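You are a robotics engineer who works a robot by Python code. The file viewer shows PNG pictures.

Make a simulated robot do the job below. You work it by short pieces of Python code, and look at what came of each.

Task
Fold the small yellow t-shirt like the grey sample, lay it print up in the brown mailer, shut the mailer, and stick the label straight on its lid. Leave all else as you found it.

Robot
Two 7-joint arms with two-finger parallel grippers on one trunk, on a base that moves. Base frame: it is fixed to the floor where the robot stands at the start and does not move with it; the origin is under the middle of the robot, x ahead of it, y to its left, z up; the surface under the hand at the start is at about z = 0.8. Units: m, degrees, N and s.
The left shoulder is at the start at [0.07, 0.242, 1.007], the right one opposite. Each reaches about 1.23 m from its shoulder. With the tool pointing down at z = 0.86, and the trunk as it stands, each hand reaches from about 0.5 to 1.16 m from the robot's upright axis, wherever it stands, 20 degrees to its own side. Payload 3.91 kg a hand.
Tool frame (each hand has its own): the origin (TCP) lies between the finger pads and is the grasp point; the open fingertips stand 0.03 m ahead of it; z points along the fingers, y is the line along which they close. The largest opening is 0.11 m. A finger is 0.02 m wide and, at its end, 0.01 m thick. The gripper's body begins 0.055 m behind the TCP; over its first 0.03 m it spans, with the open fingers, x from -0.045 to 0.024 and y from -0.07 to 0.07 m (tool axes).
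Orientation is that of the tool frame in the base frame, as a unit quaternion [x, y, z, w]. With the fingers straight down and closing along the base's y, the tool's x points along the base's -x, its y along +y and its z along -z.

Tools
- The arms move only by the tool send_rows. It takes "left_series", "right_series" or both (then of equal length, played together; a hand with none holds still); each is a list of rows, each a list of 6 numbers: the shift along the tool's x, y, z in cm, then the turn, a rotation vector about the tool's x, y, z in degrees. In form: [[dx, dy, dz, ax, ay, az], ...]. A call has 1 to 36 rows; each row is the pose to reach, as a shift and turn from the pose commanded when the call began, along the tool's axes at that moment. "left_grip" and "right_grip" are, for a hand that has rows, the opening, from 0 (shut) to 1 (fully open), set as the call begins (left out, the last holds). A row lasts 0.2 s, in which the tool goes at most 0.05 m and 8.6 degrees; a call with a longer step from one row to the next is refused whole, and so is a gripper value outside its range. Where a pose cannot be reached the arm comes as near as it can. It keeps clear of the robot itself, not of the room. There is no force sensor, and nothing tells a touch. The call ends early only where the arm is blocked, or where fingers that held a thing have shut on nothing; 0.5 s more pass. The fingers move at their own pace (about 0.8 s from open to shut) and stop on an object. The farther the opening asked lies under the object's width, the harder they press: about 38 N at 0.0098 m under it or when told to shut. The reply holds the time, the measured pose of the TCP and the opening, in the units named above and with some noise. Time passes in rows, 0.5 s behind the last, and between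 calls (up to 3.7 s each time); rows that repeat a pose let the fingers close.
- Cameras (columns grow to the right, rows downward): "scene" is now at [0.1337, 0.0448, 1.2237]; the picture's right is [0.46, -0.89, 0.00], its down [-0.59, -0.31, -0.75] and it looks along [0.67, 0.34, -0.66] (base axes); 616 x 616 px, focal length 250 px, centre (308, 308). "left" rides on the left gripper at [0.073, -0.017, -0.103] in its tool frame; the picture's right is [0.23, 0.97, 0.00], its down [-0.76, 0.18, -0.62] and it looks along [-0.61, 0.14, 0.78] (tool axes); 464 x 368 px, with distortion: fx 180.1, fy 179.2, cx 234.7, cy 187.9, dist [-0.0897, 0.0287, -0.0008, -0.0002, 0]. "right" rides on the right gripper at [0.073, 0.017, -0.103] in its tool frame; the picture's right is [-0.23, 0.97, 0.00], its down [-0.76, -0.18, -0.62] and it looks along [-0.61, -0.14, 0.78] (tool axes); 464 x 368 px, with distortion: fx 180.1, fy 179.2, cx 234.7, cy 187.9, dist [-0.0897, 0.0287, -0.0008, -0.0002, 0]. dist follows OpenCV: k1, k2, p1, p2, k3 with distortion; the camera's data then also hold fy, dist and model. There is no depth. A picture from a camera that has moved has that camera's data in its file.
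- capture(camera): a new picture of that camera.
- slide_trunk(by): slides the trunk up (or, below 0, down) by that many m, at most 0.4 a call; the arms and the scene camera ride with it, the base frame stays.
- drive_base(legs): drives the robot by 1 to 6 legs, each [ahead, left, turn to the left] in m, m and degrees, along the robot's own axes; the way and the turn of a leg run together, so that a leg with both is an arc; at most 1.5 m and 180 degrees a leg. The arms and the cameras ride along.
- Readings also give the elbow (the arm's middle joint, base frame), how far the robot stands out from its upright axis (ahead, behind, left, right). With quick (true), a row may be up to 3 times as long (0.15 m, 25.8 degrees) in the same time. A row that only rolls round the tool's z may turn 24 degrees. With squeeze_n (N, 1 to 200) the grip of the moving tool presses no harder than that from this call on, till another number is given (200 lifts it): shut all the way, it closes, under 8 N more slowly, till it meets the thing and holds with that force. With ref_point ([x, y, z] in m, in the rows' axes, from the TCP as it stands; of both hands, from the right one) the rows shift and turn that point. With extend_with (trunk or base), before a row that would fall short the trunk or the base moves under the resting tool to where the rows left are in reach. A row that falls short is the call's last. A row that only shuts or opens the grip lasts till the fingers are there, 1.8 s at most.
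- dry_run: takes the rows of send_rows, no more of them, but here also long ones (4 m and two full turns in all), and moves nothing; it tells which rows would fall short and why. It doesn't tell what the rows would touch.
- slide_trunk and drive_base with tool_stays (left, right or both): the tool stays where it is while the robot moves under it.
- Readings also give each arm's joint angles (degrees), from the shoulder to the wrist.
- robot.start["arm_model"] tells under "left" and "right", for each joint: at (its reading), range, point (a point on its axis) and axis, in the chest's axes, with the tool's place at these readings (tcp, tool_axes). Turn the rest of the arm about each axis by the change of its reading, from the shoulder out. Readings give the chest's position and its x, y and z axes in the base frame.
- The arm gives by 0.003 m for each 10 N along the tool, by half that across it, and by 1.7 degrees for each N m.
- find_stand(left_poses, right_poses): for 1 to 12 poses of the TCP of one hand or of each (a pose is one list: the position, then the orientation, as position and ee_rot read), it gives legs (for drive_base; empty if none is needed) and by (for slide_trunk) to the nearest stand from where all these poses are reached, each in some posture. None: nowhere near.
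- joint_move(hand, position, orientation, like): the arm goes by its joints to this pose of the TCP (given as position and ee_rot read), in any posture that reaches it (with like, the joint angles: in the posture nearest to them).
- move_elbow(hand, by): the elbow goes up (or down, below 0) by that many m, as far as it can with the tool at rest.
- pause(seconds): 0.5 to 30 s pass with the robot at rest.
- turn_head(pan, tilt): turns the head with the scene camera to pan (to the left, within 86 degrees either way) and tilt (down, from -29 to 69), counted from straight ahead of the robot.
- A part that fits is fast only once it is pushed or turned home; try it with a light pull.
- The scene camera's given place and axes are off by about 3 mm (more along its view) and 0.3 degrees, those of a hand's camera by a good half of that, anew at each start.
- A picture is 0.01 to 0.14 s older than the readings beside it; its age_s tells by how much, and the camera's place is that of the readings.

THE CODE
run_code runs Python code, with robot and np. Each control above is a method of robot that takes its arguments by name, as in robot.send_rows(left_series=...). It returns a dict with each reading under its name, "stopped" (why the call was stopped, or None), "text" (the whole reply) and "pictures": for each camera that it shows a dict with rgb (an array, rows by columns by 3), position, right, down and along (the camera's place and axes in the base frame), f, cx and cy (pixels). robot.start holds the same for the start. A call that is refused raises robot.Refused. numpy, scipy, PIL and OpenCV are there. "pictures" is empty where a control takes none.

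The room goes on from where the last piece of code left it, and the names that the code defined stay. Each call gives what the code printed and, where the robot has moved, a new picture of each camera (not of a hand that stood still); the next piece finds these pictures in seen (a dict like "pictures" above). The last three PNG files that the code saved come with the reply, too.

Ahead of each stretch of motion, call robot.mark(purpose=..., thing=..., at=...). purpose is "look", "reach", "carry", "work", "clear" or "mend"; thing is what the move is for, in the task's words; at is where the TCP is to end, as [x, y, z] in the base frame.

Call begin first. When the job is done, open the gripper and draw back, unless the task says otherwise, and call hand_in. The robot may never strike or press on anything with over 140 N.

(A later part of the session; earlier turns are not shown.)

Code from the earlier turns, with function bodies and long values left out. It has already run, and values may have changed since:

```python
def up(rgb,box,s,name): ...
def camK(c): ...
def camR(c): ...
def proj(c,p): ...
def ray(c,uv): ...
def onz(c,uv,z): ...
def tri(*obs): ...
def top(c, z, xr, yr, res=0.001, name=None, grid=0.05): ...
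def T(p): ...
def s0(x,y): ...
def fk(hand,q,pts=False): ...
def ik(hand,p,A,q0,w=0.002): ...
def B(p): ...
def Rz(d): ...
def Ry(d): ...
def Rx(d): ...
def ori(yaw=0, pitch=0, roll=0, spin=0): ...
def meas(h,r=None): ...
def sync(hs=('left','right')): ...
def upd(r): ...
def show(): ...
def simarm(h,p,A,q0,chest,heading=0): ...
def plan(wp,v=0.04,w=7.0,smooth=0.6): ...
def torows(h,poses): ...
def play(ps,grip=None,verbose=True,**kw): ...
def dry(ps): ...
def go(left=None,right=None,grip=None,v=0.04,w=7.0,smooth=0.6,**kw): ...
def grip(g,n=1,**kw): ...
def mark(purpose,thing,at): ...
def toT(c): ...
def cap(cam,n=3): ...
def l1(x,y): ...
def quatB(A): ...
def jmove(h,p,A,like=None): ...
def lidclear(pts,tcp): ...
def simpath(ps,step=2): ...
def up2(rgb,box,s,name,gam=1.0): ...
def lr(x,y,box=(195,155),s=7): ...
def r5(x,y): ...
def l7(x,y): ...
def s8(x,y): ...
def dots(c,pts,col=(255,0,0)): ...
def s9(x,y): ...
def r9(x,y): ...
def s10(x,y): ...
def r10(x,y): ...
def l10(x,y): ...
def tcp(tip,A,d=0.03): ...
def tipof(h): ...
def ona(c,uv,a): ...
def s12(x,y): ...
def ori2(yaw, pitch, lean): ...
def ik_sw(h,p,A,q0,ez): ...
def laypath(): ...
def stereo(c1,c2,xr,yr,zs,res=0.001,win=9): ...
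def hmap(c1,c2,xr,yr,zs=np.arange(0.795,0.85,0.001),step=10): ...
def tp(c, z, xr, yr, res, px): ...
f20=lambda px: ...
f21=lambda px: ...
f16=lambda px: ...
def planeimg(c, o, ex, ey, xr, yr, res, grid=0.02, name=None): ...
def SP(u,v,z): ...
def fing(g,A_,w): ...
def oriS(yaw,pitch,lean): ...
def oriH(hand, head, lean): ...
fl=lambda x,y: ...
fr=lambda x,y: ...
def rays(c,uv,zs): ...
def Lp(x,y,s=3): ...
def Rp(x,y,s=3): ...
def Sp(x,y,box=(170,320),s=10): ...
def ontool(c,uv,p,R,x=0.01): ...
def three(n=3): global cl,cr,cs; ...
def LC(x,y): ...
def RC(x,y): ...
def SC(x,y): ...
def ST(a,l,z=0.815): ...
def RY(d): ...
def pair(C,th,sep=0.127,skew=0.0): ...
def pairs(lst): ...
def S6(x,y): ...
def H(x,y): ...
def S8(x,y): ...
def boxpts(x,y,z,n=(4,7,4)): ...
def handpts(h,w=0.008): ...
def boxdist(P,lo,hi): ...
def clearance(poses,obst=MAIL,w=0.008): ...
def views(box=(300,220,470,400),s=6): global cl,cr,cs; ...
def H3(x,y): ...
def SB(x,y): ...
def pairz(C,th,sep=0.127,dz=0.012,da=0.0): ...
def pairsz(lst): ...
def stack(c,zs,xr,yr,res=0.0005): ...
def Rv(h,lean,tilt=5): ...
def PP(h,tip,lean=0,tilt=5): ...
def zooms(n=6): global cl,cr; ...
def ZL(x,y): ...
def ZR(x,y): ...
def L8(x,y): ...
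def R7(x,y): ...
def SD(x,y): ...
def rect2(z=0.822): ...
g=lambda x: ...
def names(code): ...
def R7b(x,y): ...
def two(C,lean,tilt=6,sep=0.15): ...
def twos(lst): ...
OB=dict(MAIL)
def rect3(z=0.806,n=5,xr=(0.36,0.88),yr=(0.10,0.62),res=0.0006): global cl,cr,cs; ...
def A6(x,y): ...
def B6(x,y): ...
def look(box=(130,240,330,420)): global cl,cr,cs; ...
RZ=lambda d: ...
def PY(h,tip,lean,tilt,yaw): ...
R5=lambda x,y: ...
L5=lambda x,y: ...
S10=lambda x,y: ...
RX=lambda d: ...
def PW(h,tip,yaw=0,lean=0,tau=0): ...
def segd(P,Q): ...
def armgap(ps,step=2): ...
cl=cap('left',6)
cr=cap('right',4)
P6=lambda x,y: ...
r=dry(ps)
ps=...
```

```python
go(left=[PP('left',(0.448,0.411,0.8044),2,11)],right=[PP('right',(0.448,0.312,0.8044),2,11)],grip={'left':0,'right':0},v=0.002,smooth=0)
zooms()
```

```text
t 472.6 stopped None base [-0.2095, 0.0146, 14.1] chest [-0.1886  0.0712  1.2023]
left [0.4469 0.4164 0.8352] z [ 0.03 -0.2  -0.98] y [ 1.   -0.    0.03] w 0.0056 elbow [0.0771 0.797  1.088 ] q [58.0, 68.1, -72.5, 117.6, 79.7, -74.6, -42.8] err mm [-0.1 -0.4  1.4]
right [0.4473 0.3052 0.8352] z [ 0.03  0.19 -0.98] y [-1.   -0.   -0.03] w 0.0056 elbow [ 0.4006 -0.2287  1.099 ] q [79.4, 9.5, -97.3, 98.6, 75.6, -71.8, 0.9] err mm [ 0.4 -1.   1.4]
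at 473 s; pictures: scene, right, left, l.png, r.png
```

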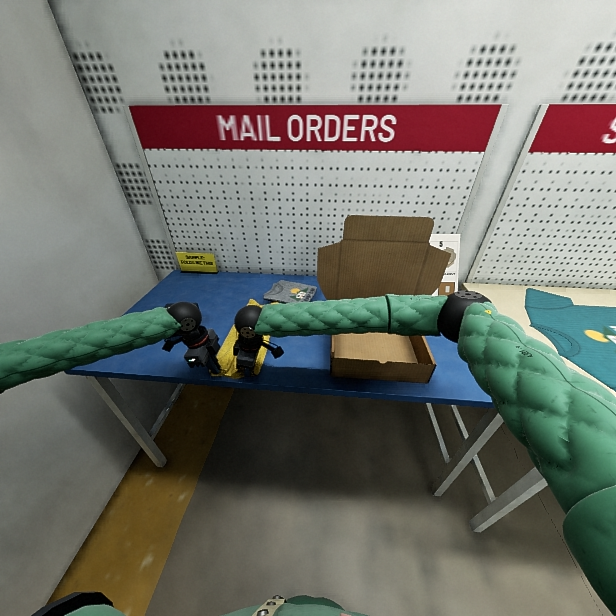

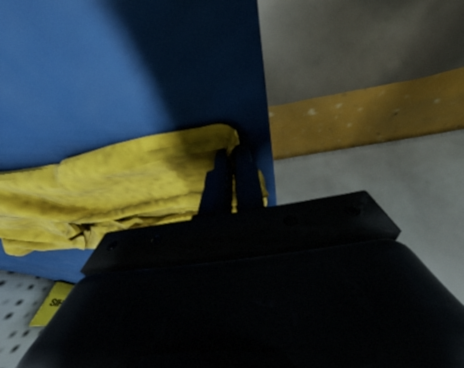

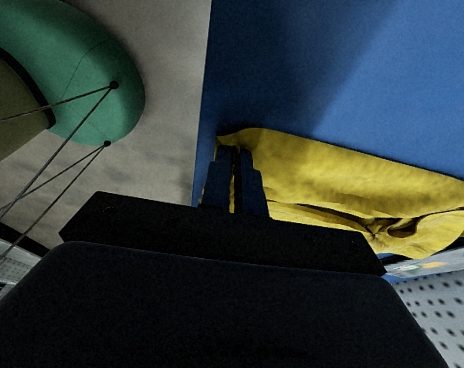

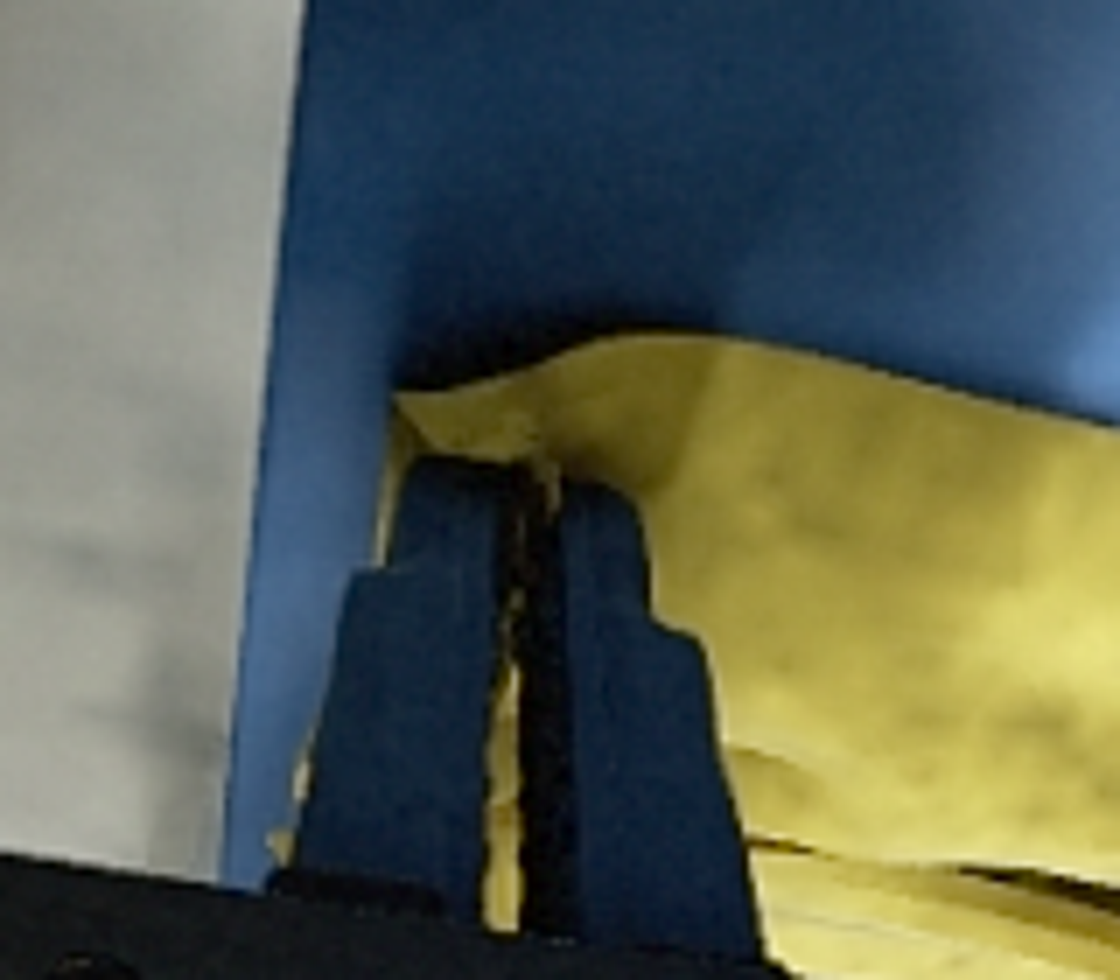

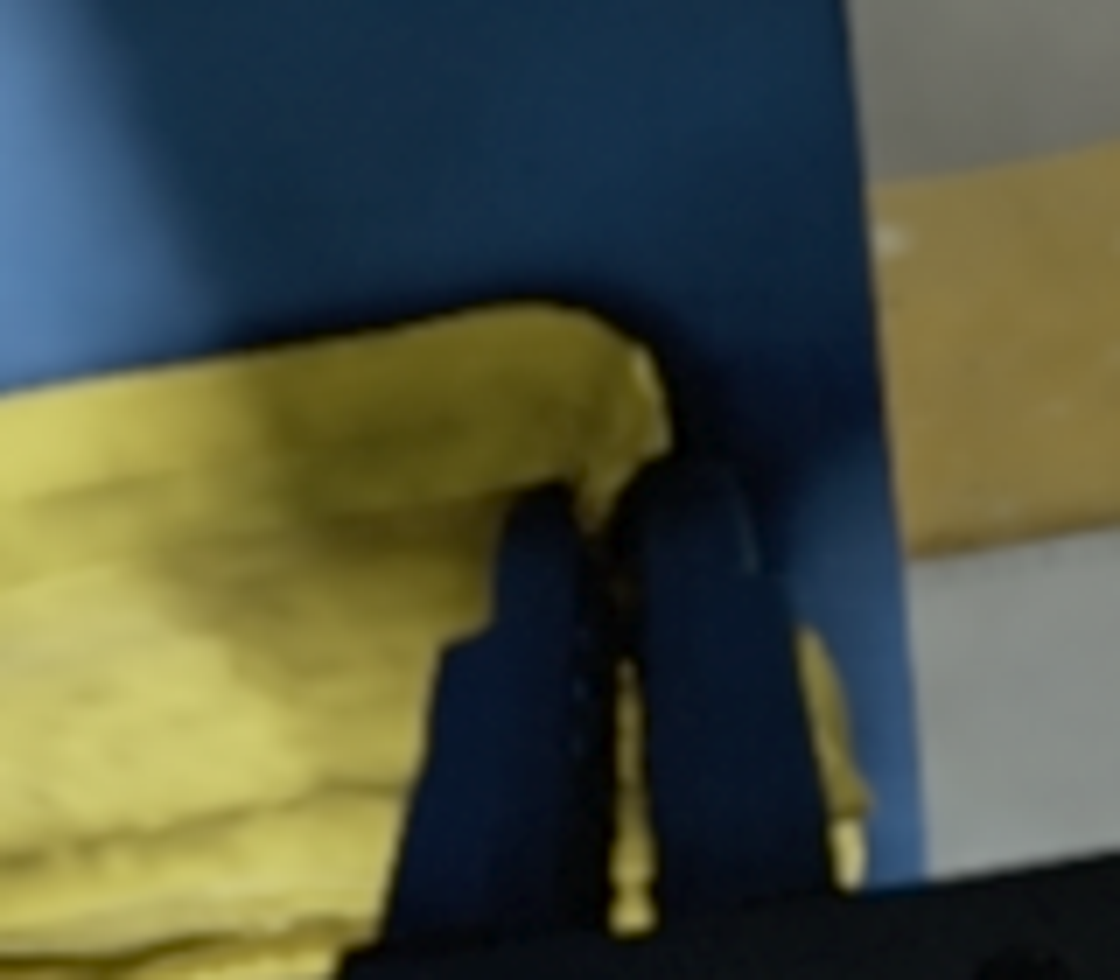

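```python
Cl=0.3615; sep=0.099
mark('work','yellow t-shirt',(0.41,0.417,0.92))
W=twos([((0.44,Cl,0.83),2,11,sep),((0.402,Cl,0.845),4,11,sep),((0.41,Cl,0.89),6,11,sep)])
ps=plan(W,0.014,6,0.5); print(dry(ps)['text'][:80]); play(ps); look((160,250,360,410))
```

```text
dry: 10 rows; every row is in reach
every row is in reach
t 475.1 stopped None base [-0.2095, 0.0146, 14.1] chest [-0.1884  0.0717  1.2015]
left [0.4062 0.4165 0.9188] z [ 0.1  -0.19 -0.98] y [0.99 0.   0.1 ] w 0.0046 elbow [0.04   0.8176 1.123 ] q [60.7, 73.7, -68.4, 127.0, 81.2, -77.0, -38.9] err mm [-0.7 -0.2 -0.5]
right [0.4072 0.3054 0.9197] z [ 0.1   0.19 -0.98] y [-0.99 -0.   -0.1 ] w 0.0053 elbow [ 0.4074 -0.2345  1.149 ] q [84.6, 10.0, -94.7, 107.2, 75.4, -75.9, 8.0] err mm [ 0.2 -0.9  0.4]
at 475 s; pictures: scene, right, left, l.png, r.png, s.png
```

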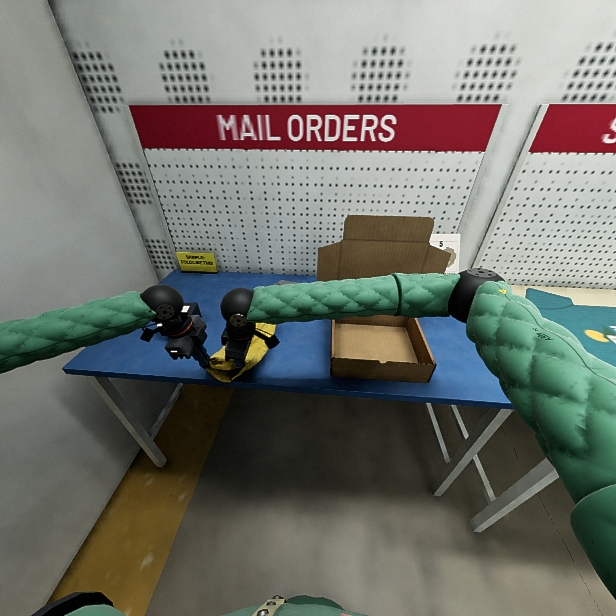

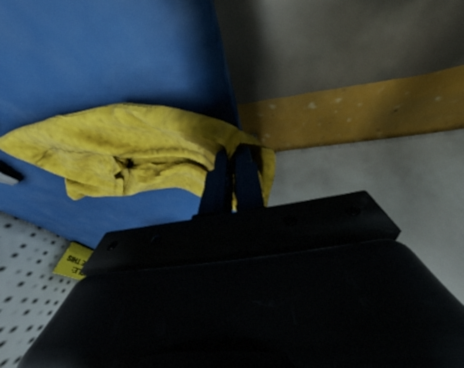

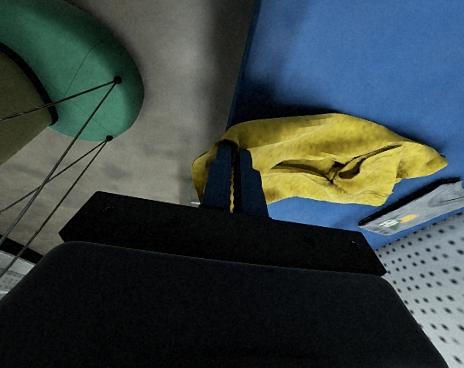

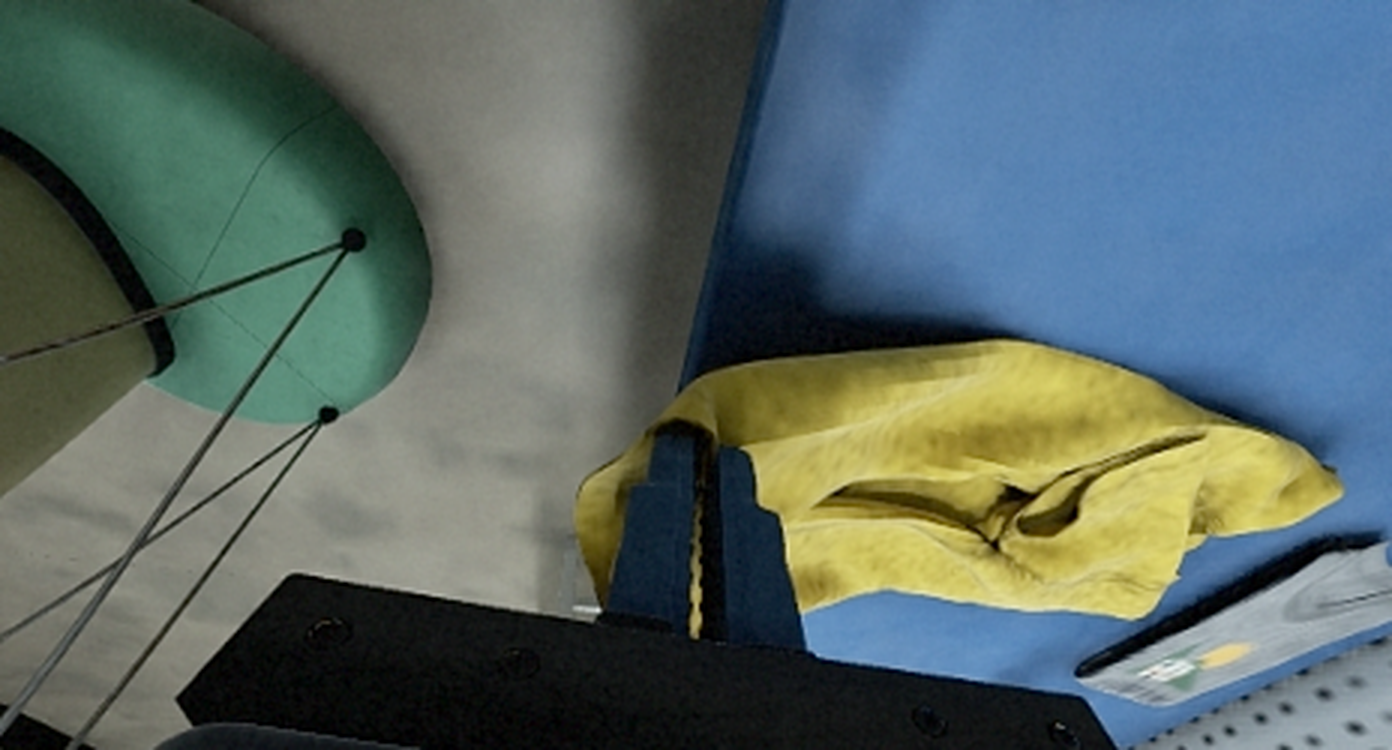

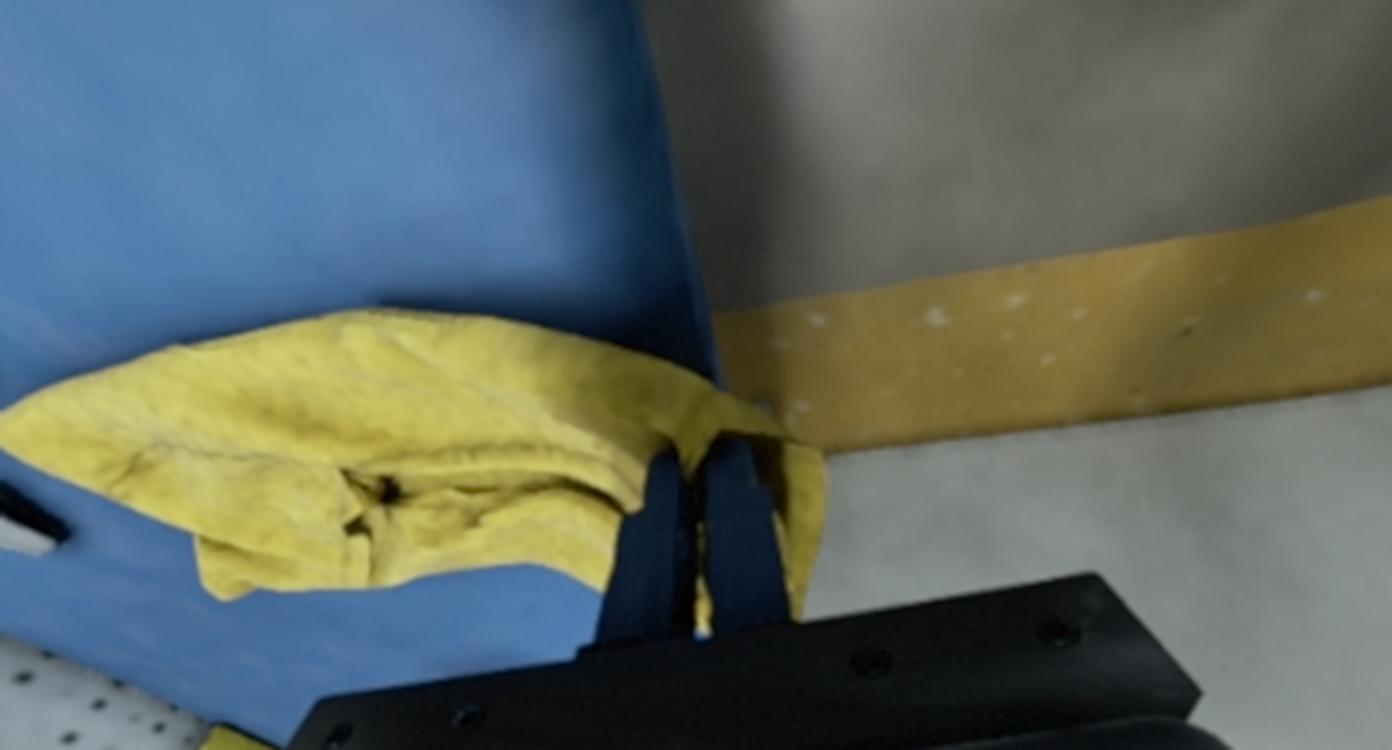

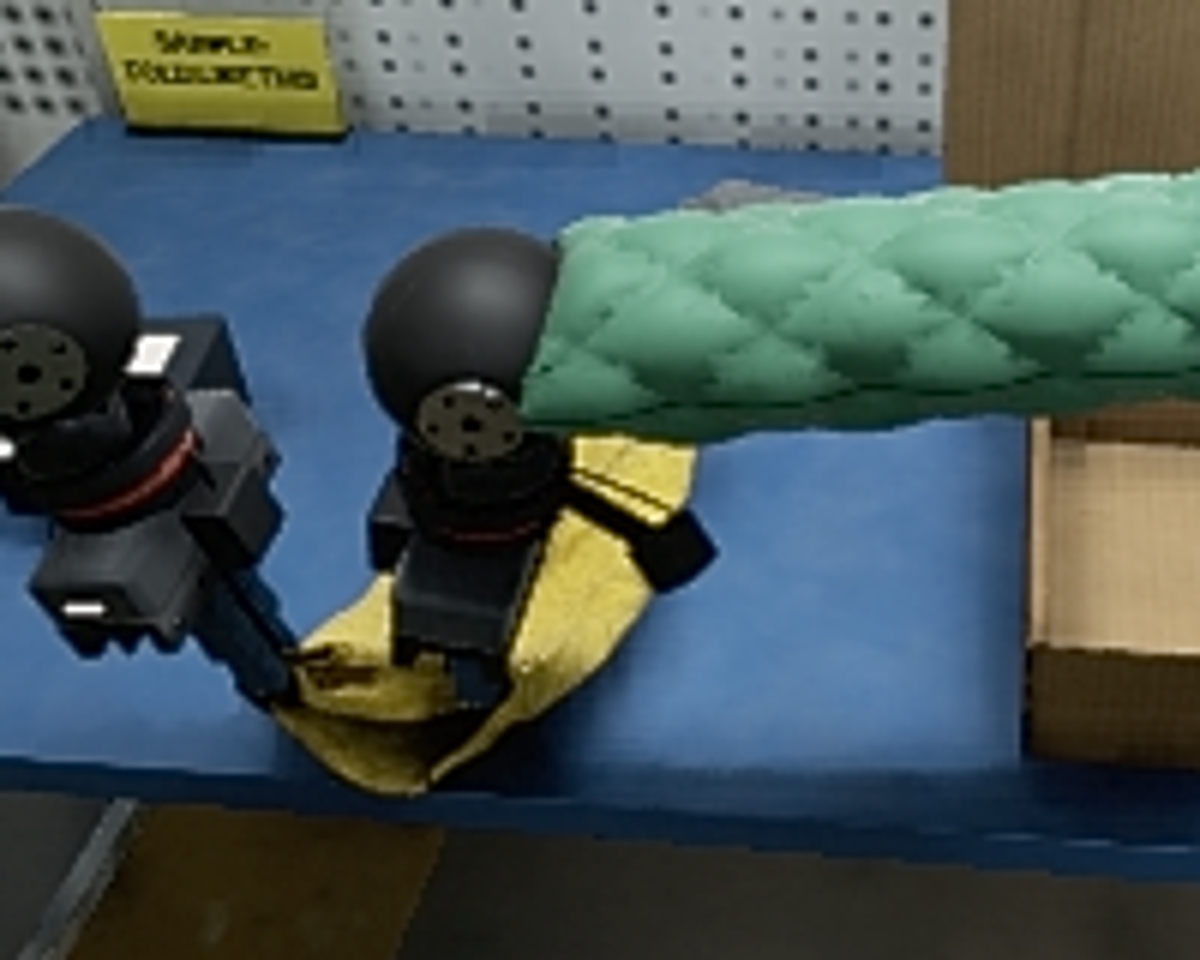

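```python
rect3(0.812,4,(0.36,0.86),(0.20,0.50),0.0005)
print(tri((cl,H3(1340,485)),(cr,H3(228,598))), tri((cl,H3(1150,615)),(cr,H3(2,432))))
```

```text
(array([0.75994991, 0.40973364, 0.82607952]), [0.0018018429885985454, 0.0018018429885986044]) (array([0.76727342, 0.28237992, 0.81875237]), [0.002699117433732463, 0.0026991174337326574])
at 475 s; pictures: l.png, r.png, s.png
```

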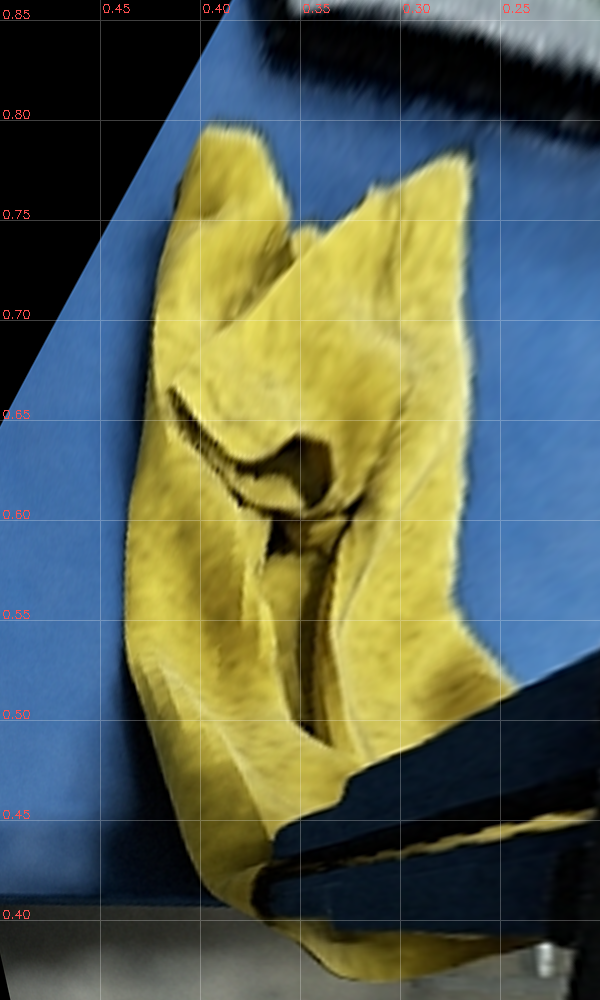

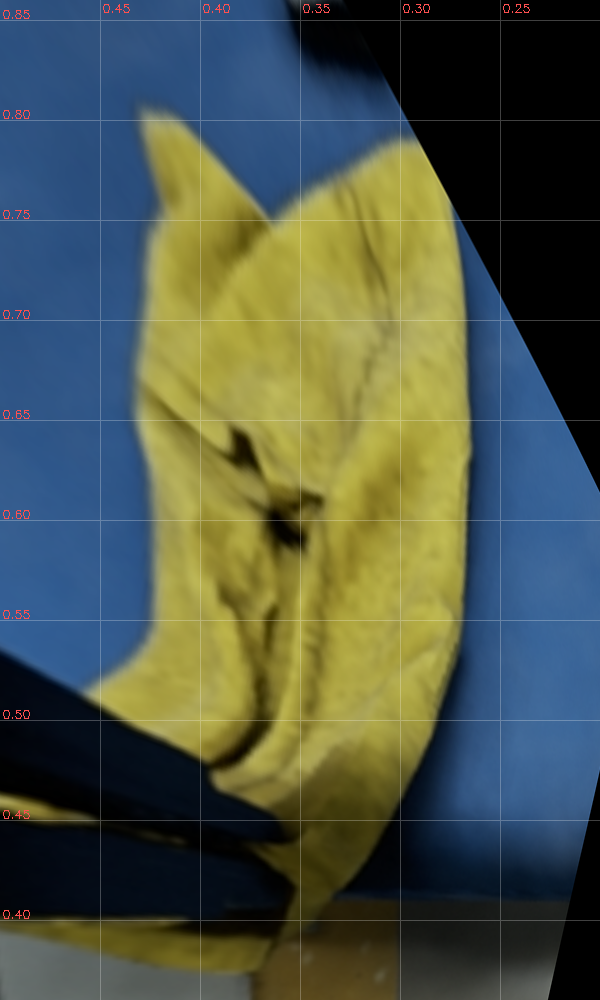

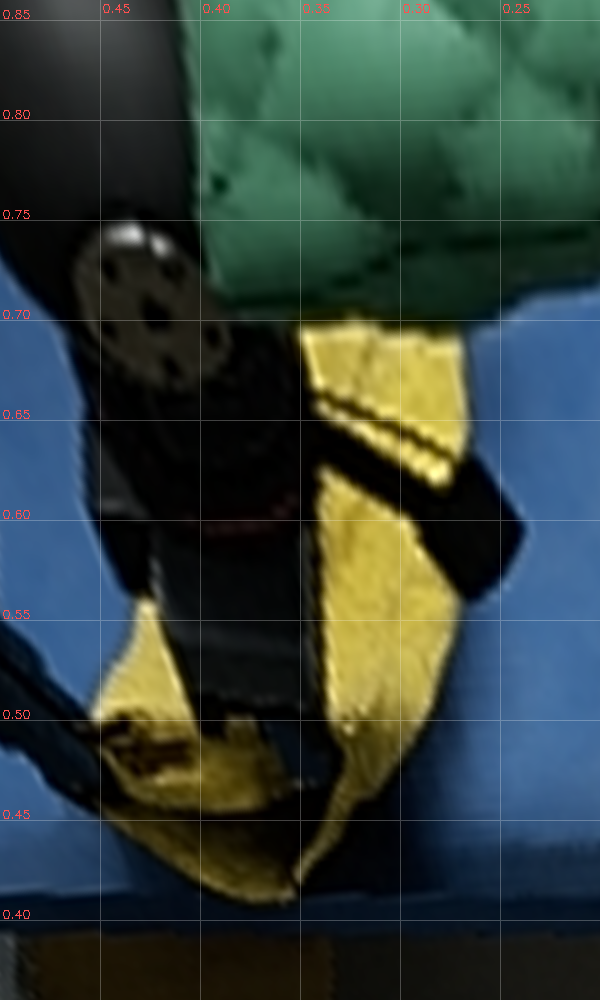

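```python
W=twos([((0.465,0.359,0.945),4,11,sep),((0.55,0.356,0.972),0,11,sep),((0.63,0.352,0.94),-5,11,sep),((0.68,0.35,0.885),-8,11,sep)])
ps=plan(W,0.022,6,0.6); clearance(ps,obst=OB); simpath(ps); r=dry(ps); print(r['text'][:80])
if 'every row' in r['text']:
    mark('work','yellow t-shirt',(0.684,0.405,0.914))
    play(ps); look((160,250,360,410))
```

```text
left {'lid': (0.254, 'body'), 'front': (0.344, 'body'), 'lwall': (0.327, 'body'), 'rwall': (0.609, 'body'), 'disp': (0.112, 'cam')}
right {'lid': (0.055, 'cam'), 'front': (0.179, 'cam'), 'lwall': (0.157, 'cam'), 'rwall': (0.424, 'cam'), 'disp': (0.254, 'body')}
left q [ 71.  45. -70.  78.  89. -94. -58.] elbow [0.26 0.67 1.08] lid clear 0.232 ik err 0.0 lmax 0.82
right q [ 81.   0. -88.  58.  94. -83. -33.] elbow [ 0.41 -0.14  1.13] lid clear 0.029 ik err 0.0 lmax 0.28
dry: 17 rows; every row is in reach
every row is in reach
t 479.4 stopped None base [-0.2095, 0.0145, 14.0] chest [-0.1852  0.0711  1.2021]
left [0.6831 0.4044 0.9144] z [-0.13 -0.19 -0.97] y [ 0.99 -0.   -0.13] w 0.0046 elbow [0.2554 0.6732 1.085 ] q [71.2, 46.0, -69.9, 81.1, 89.1, -94.0, -56.3] err mm [-1.  -0.8  0.2]
right [0.6843 0.2936 0.9148] z [-0.13  0.2  -0.97] y [-0.99 -0.    0.13] w 0.0053 elbow [ 0.4083 -0.1564  1.135 ] q [82.6, 1.8, -88.1, 60.8, 94.7, -81.7, -31.4] err mm [ 0.2 -1.2  0.6]
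at 479 s; pictures: scene, right, left, l.png, r.png, s.png
```

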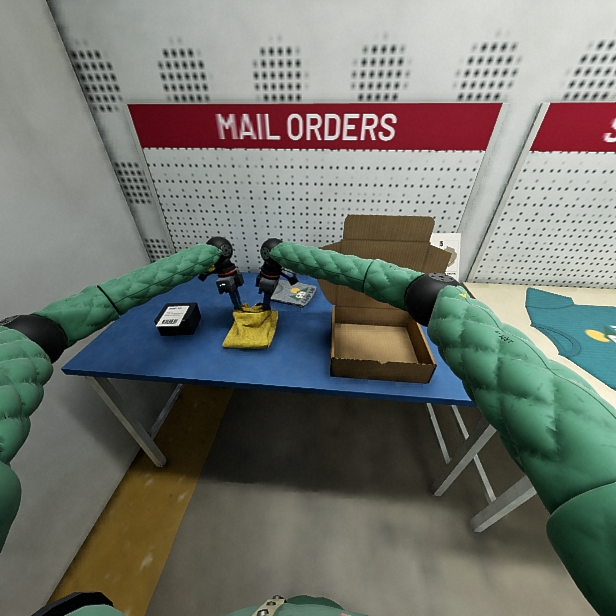

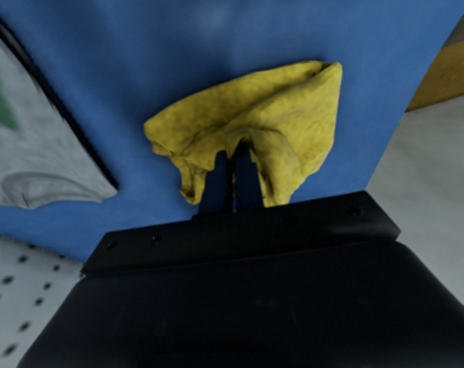

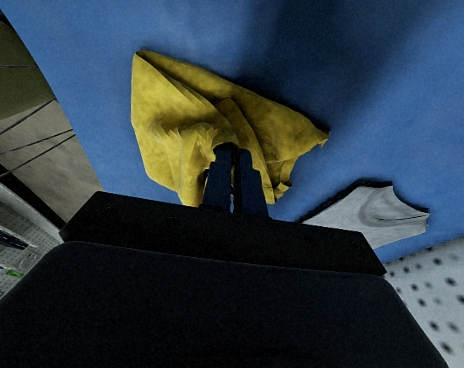

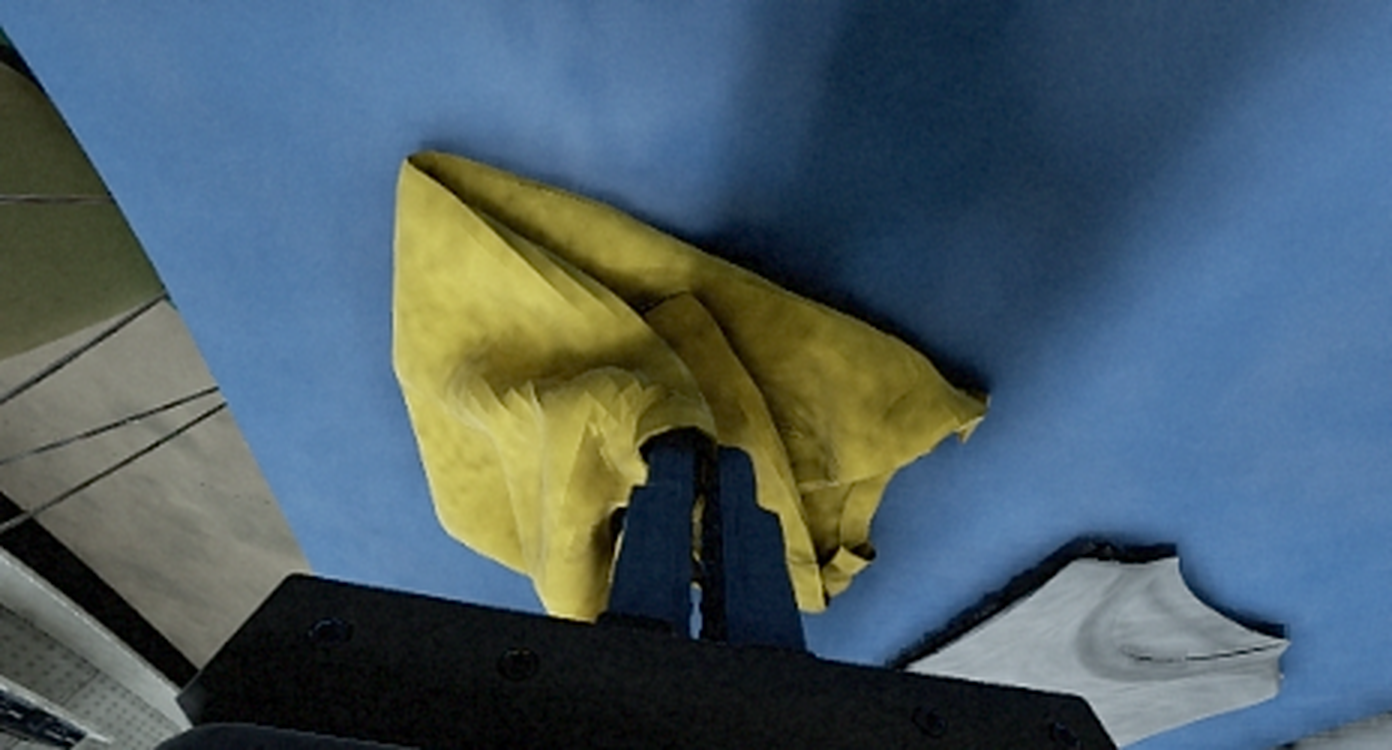

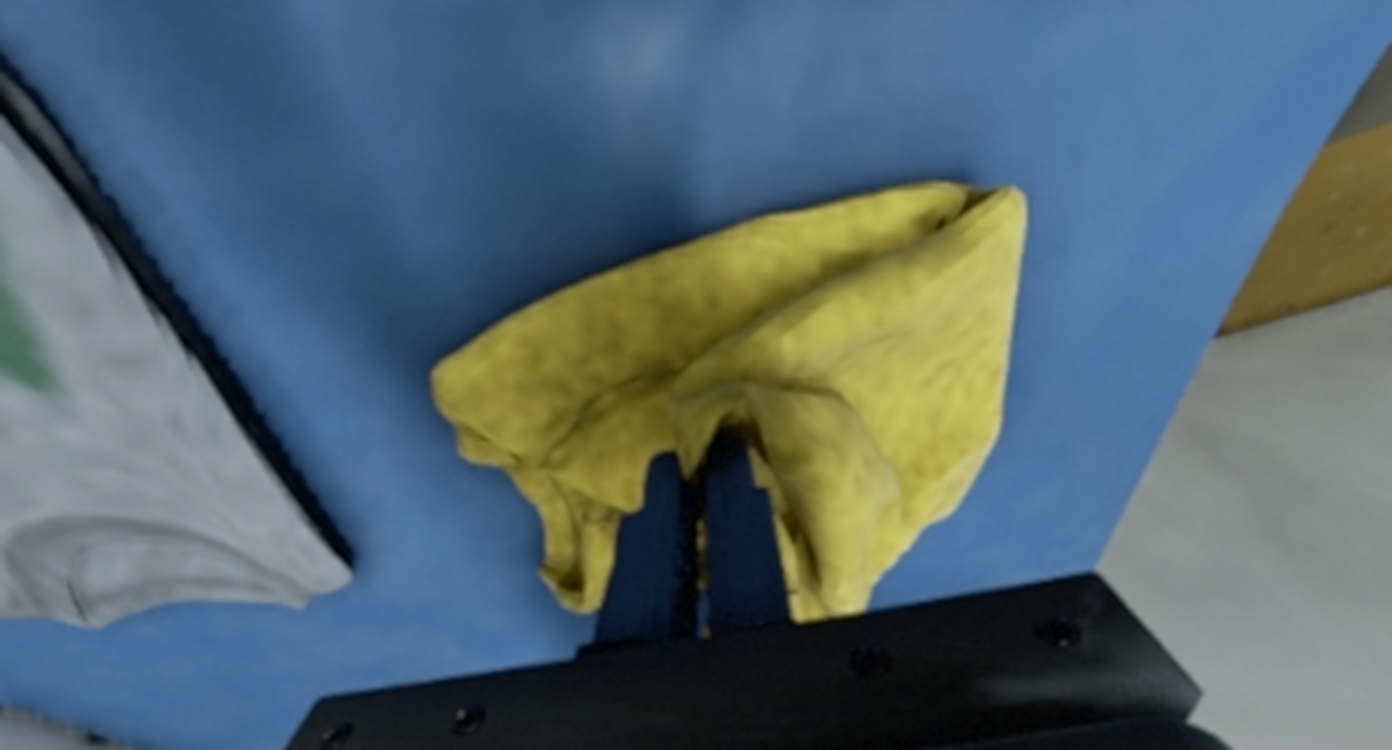

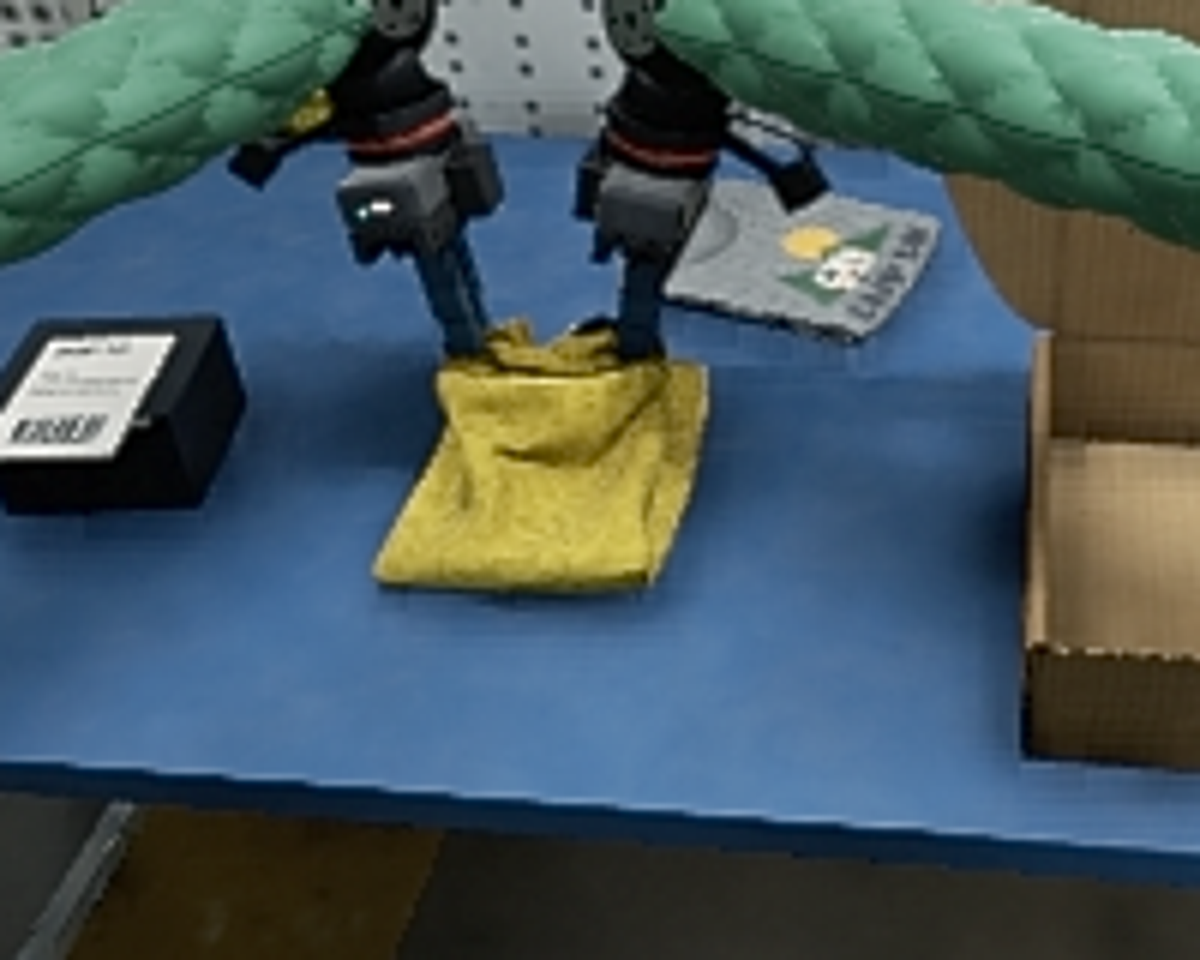

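```python
mark('work','yellow t-shirt',(0.708,0.409,0.867))
W=twos([((0.697,0.349,0.856),-10,11,0.104),((0.703,0.348,0.838),-11,11,0.11)])
play(plan(W,0.012,6,0.5)); rect3(0.815,4,(0.50,0.84),(0.20,0.50),0.0004)
```

```text
t 481.3 stopped None base [-0.2095, 0.0146, 14.1] chest [-0.1845  0.0711  1.2021]
left [0.7078 0.4081 0.8667] z [-0.18 -0.19 -0.96] y [ 0.98 -0.   -0.19] w 0.0046 elbow [0.2734 0.646  1.067 ] q [69.7, 42.2, -70.7, 73.1, 88.6, -94.3, -60.1] err mm [-0.8 -0.6 -0.2]
right [0.709  0.2872 0.8674] z [-0.19  0.19 -0.96] y [-0.98  0.    0.19] w 0.0053 elbow [ 0.402 -0.128  1.107] q [79.6, -1.2, -87.5, 51.5, 95.1, -82.9, -37.5] err mm [ 0.4 -0.1  0.5]
at 481 s; pictures: scene, right, left, l.png, r.png, s.png
```

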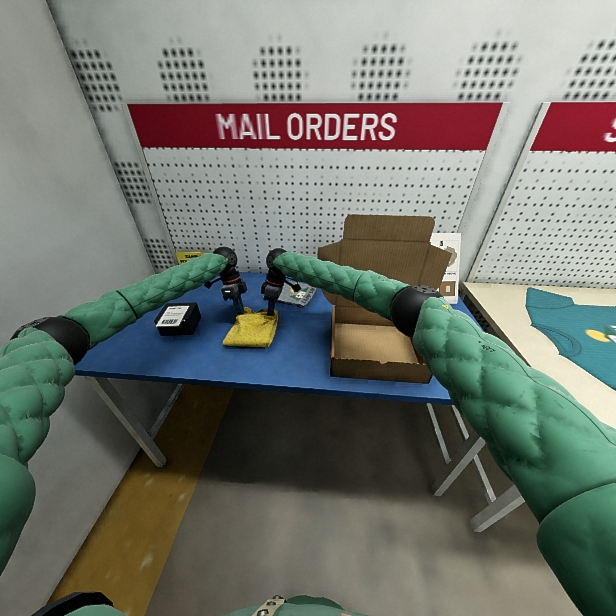

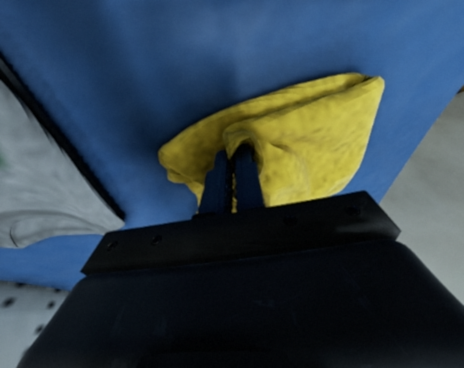

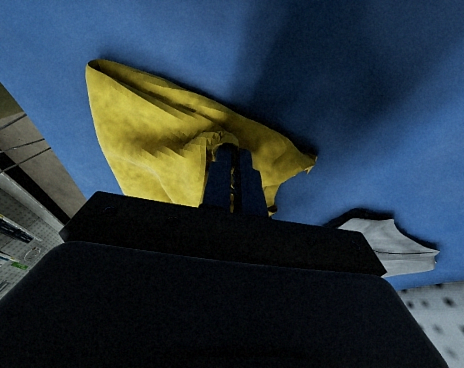

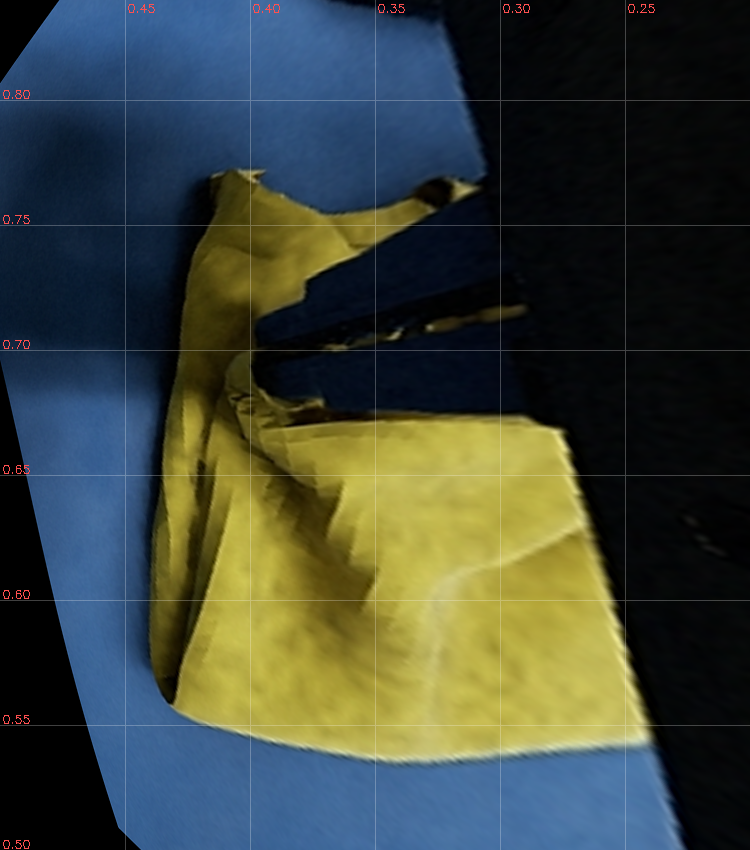

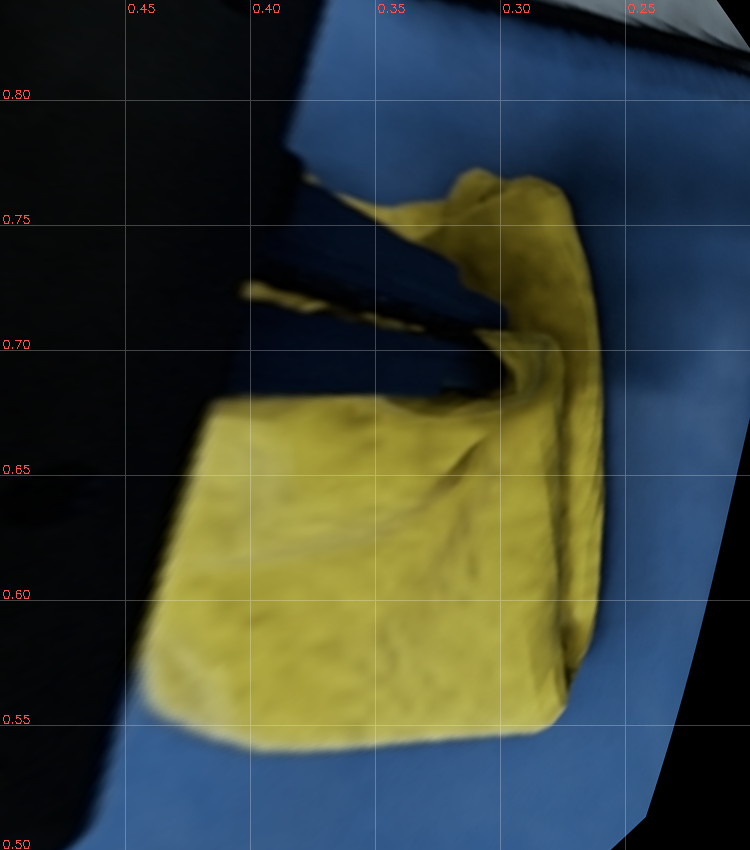

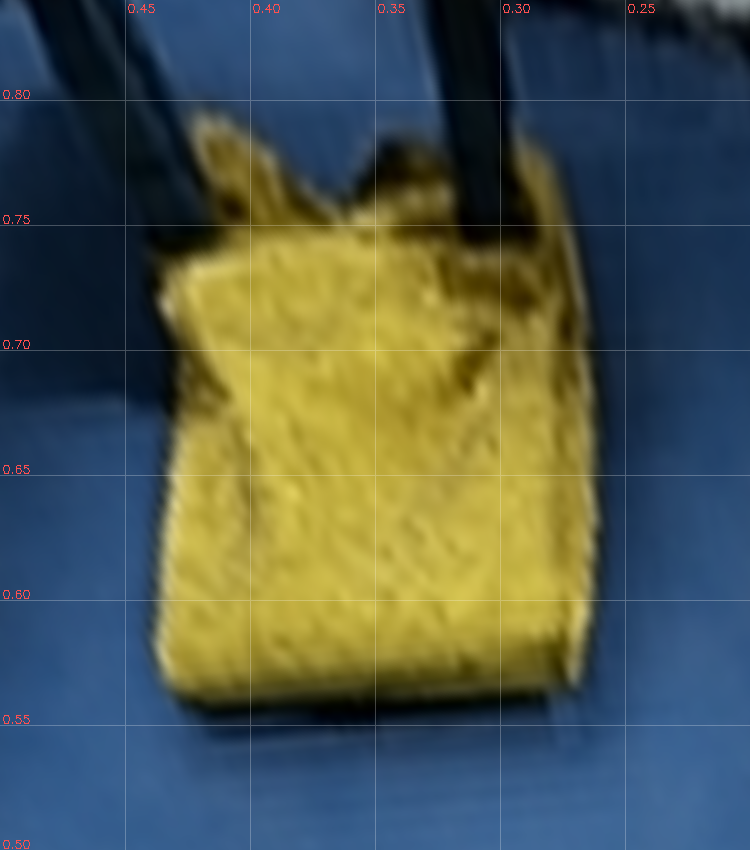

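```python
mark('work','yellow t-shirt',(0.725,0.409,0.857))
play(plan(twos([((0.714,0.348,0.836),-12,11,0.11),((0.718,0.348,0.828),-14,11,0.11)]),0.006,6,0.4),verbose=False)
mark('clear','yellow t-shirt',(0.75,0.41,0.90))
play(plan(twos([((0.724,0.348,0.829),-14,11,0.11)]),0.001,6,0),grip={'left':0.33,'right':0.33},verbose=False)
ps=plan(twos([((0.742,0.348,0.85),-8,11,0.112),((0.745,0.347,0.88),0,11,0.115)]),0.016,6,0.4); print(dry(ps)['text'][:80])
play(ps); rect3(0.815,4,(0.50,0.84),(0.20,0.50),0.0004)
```

```text
dry: 5 rows; every row is in reach
every row is in reach
t 486.8 stopped None base [-0.2095, 0.0146, 14.1] chest [-0.1844  0.0711  1.2017]
left [0.7446 0.4094 0.909 ] z [-0.   -0.19 -0.98] y [ 1. -0. -0.] w 0.0366 elbow [0.2763 0.6494 1.085 ] q [72.0, 42.6, -69.6, 74.0, 84.3, -88.2, -61.4] err mm [-0.4 -0.8 -0.4]
right [0.7452 0.2829 0.9111] z [ 0.    0.19 -0.98] y [-1.  0. -0.] w 0.0363 elbow [ 0.4078 -0.1377  1.142 ] q [83.6, -0.1, -89.3, 53.7, 90.5, -77.3, -36.9] err mm [ 0.2 -0.8  1.7]
at 487 s; pictures: scene, right, left, l.png, r.png, s.png
```

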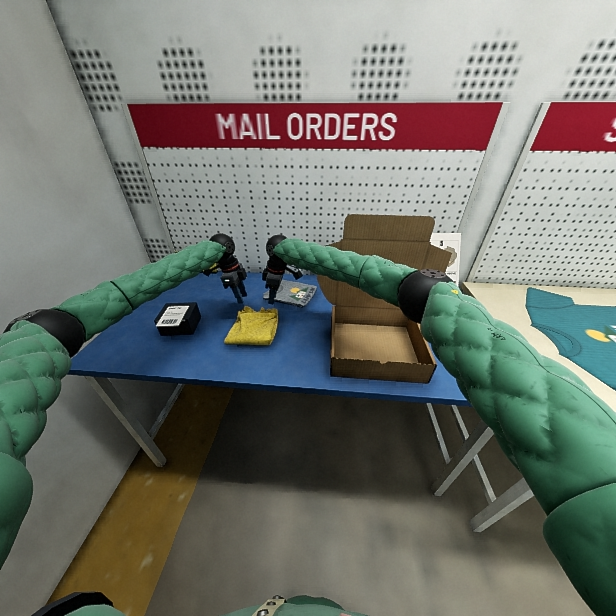

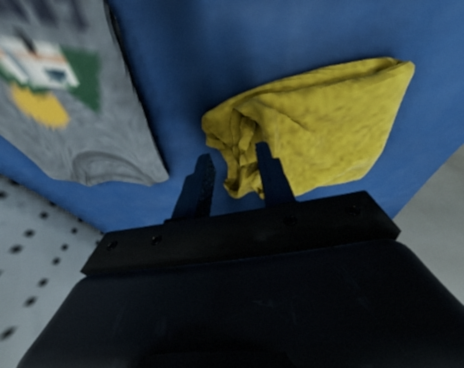

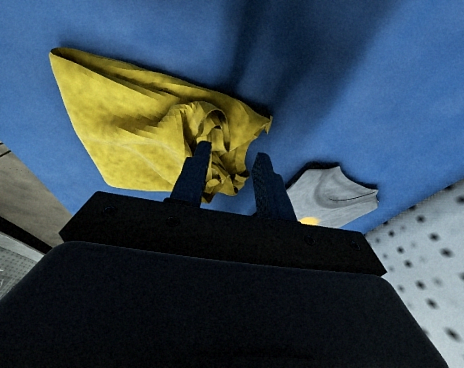

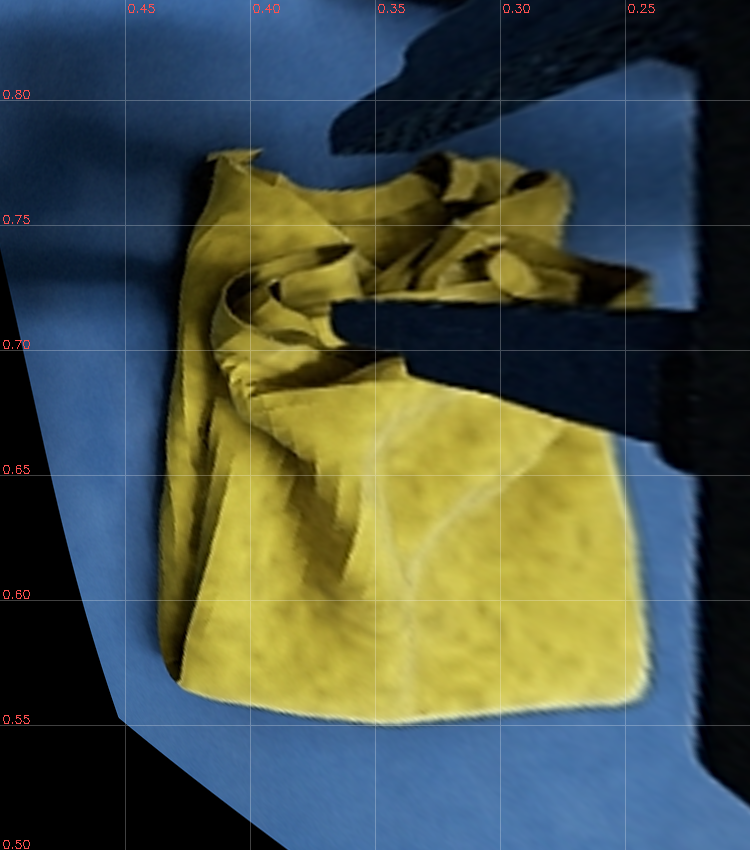

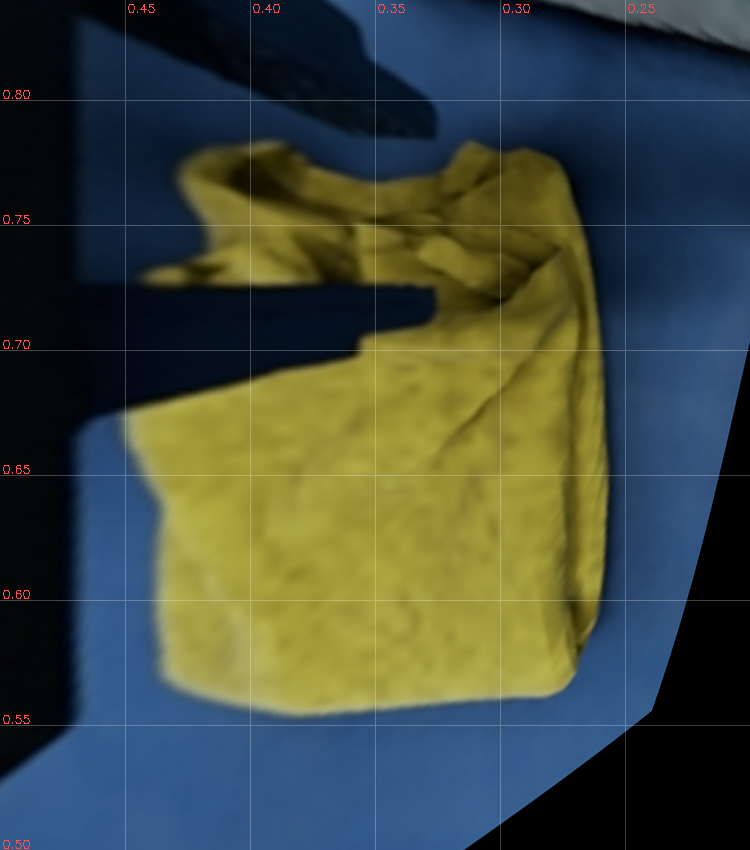

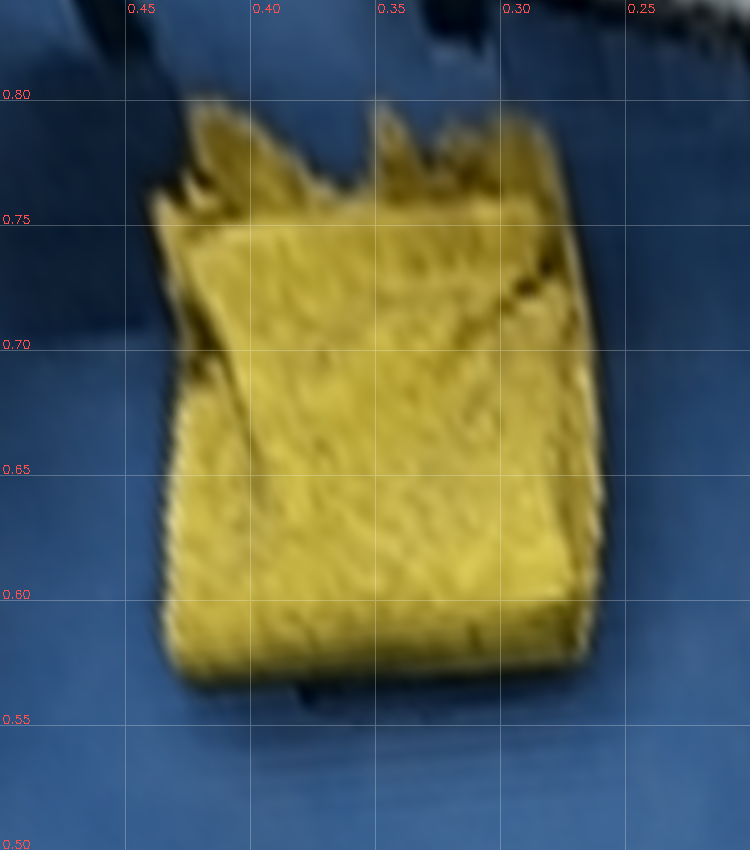

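```python
cl=cap('left',8); cr=cap('right',5); cs=cap('scene',10)
up2(cl['rgb'],(40,30,300,215),5,'l.png',0.7); up2(cr['rgb'],(180,40,430,215),5,'r.png',0.7); up2(cs['rgb'],(215,295,290,355),14,'s.png',0.8)
```

```text
at 487 s; pictures: l.png, r.png, s.png
```

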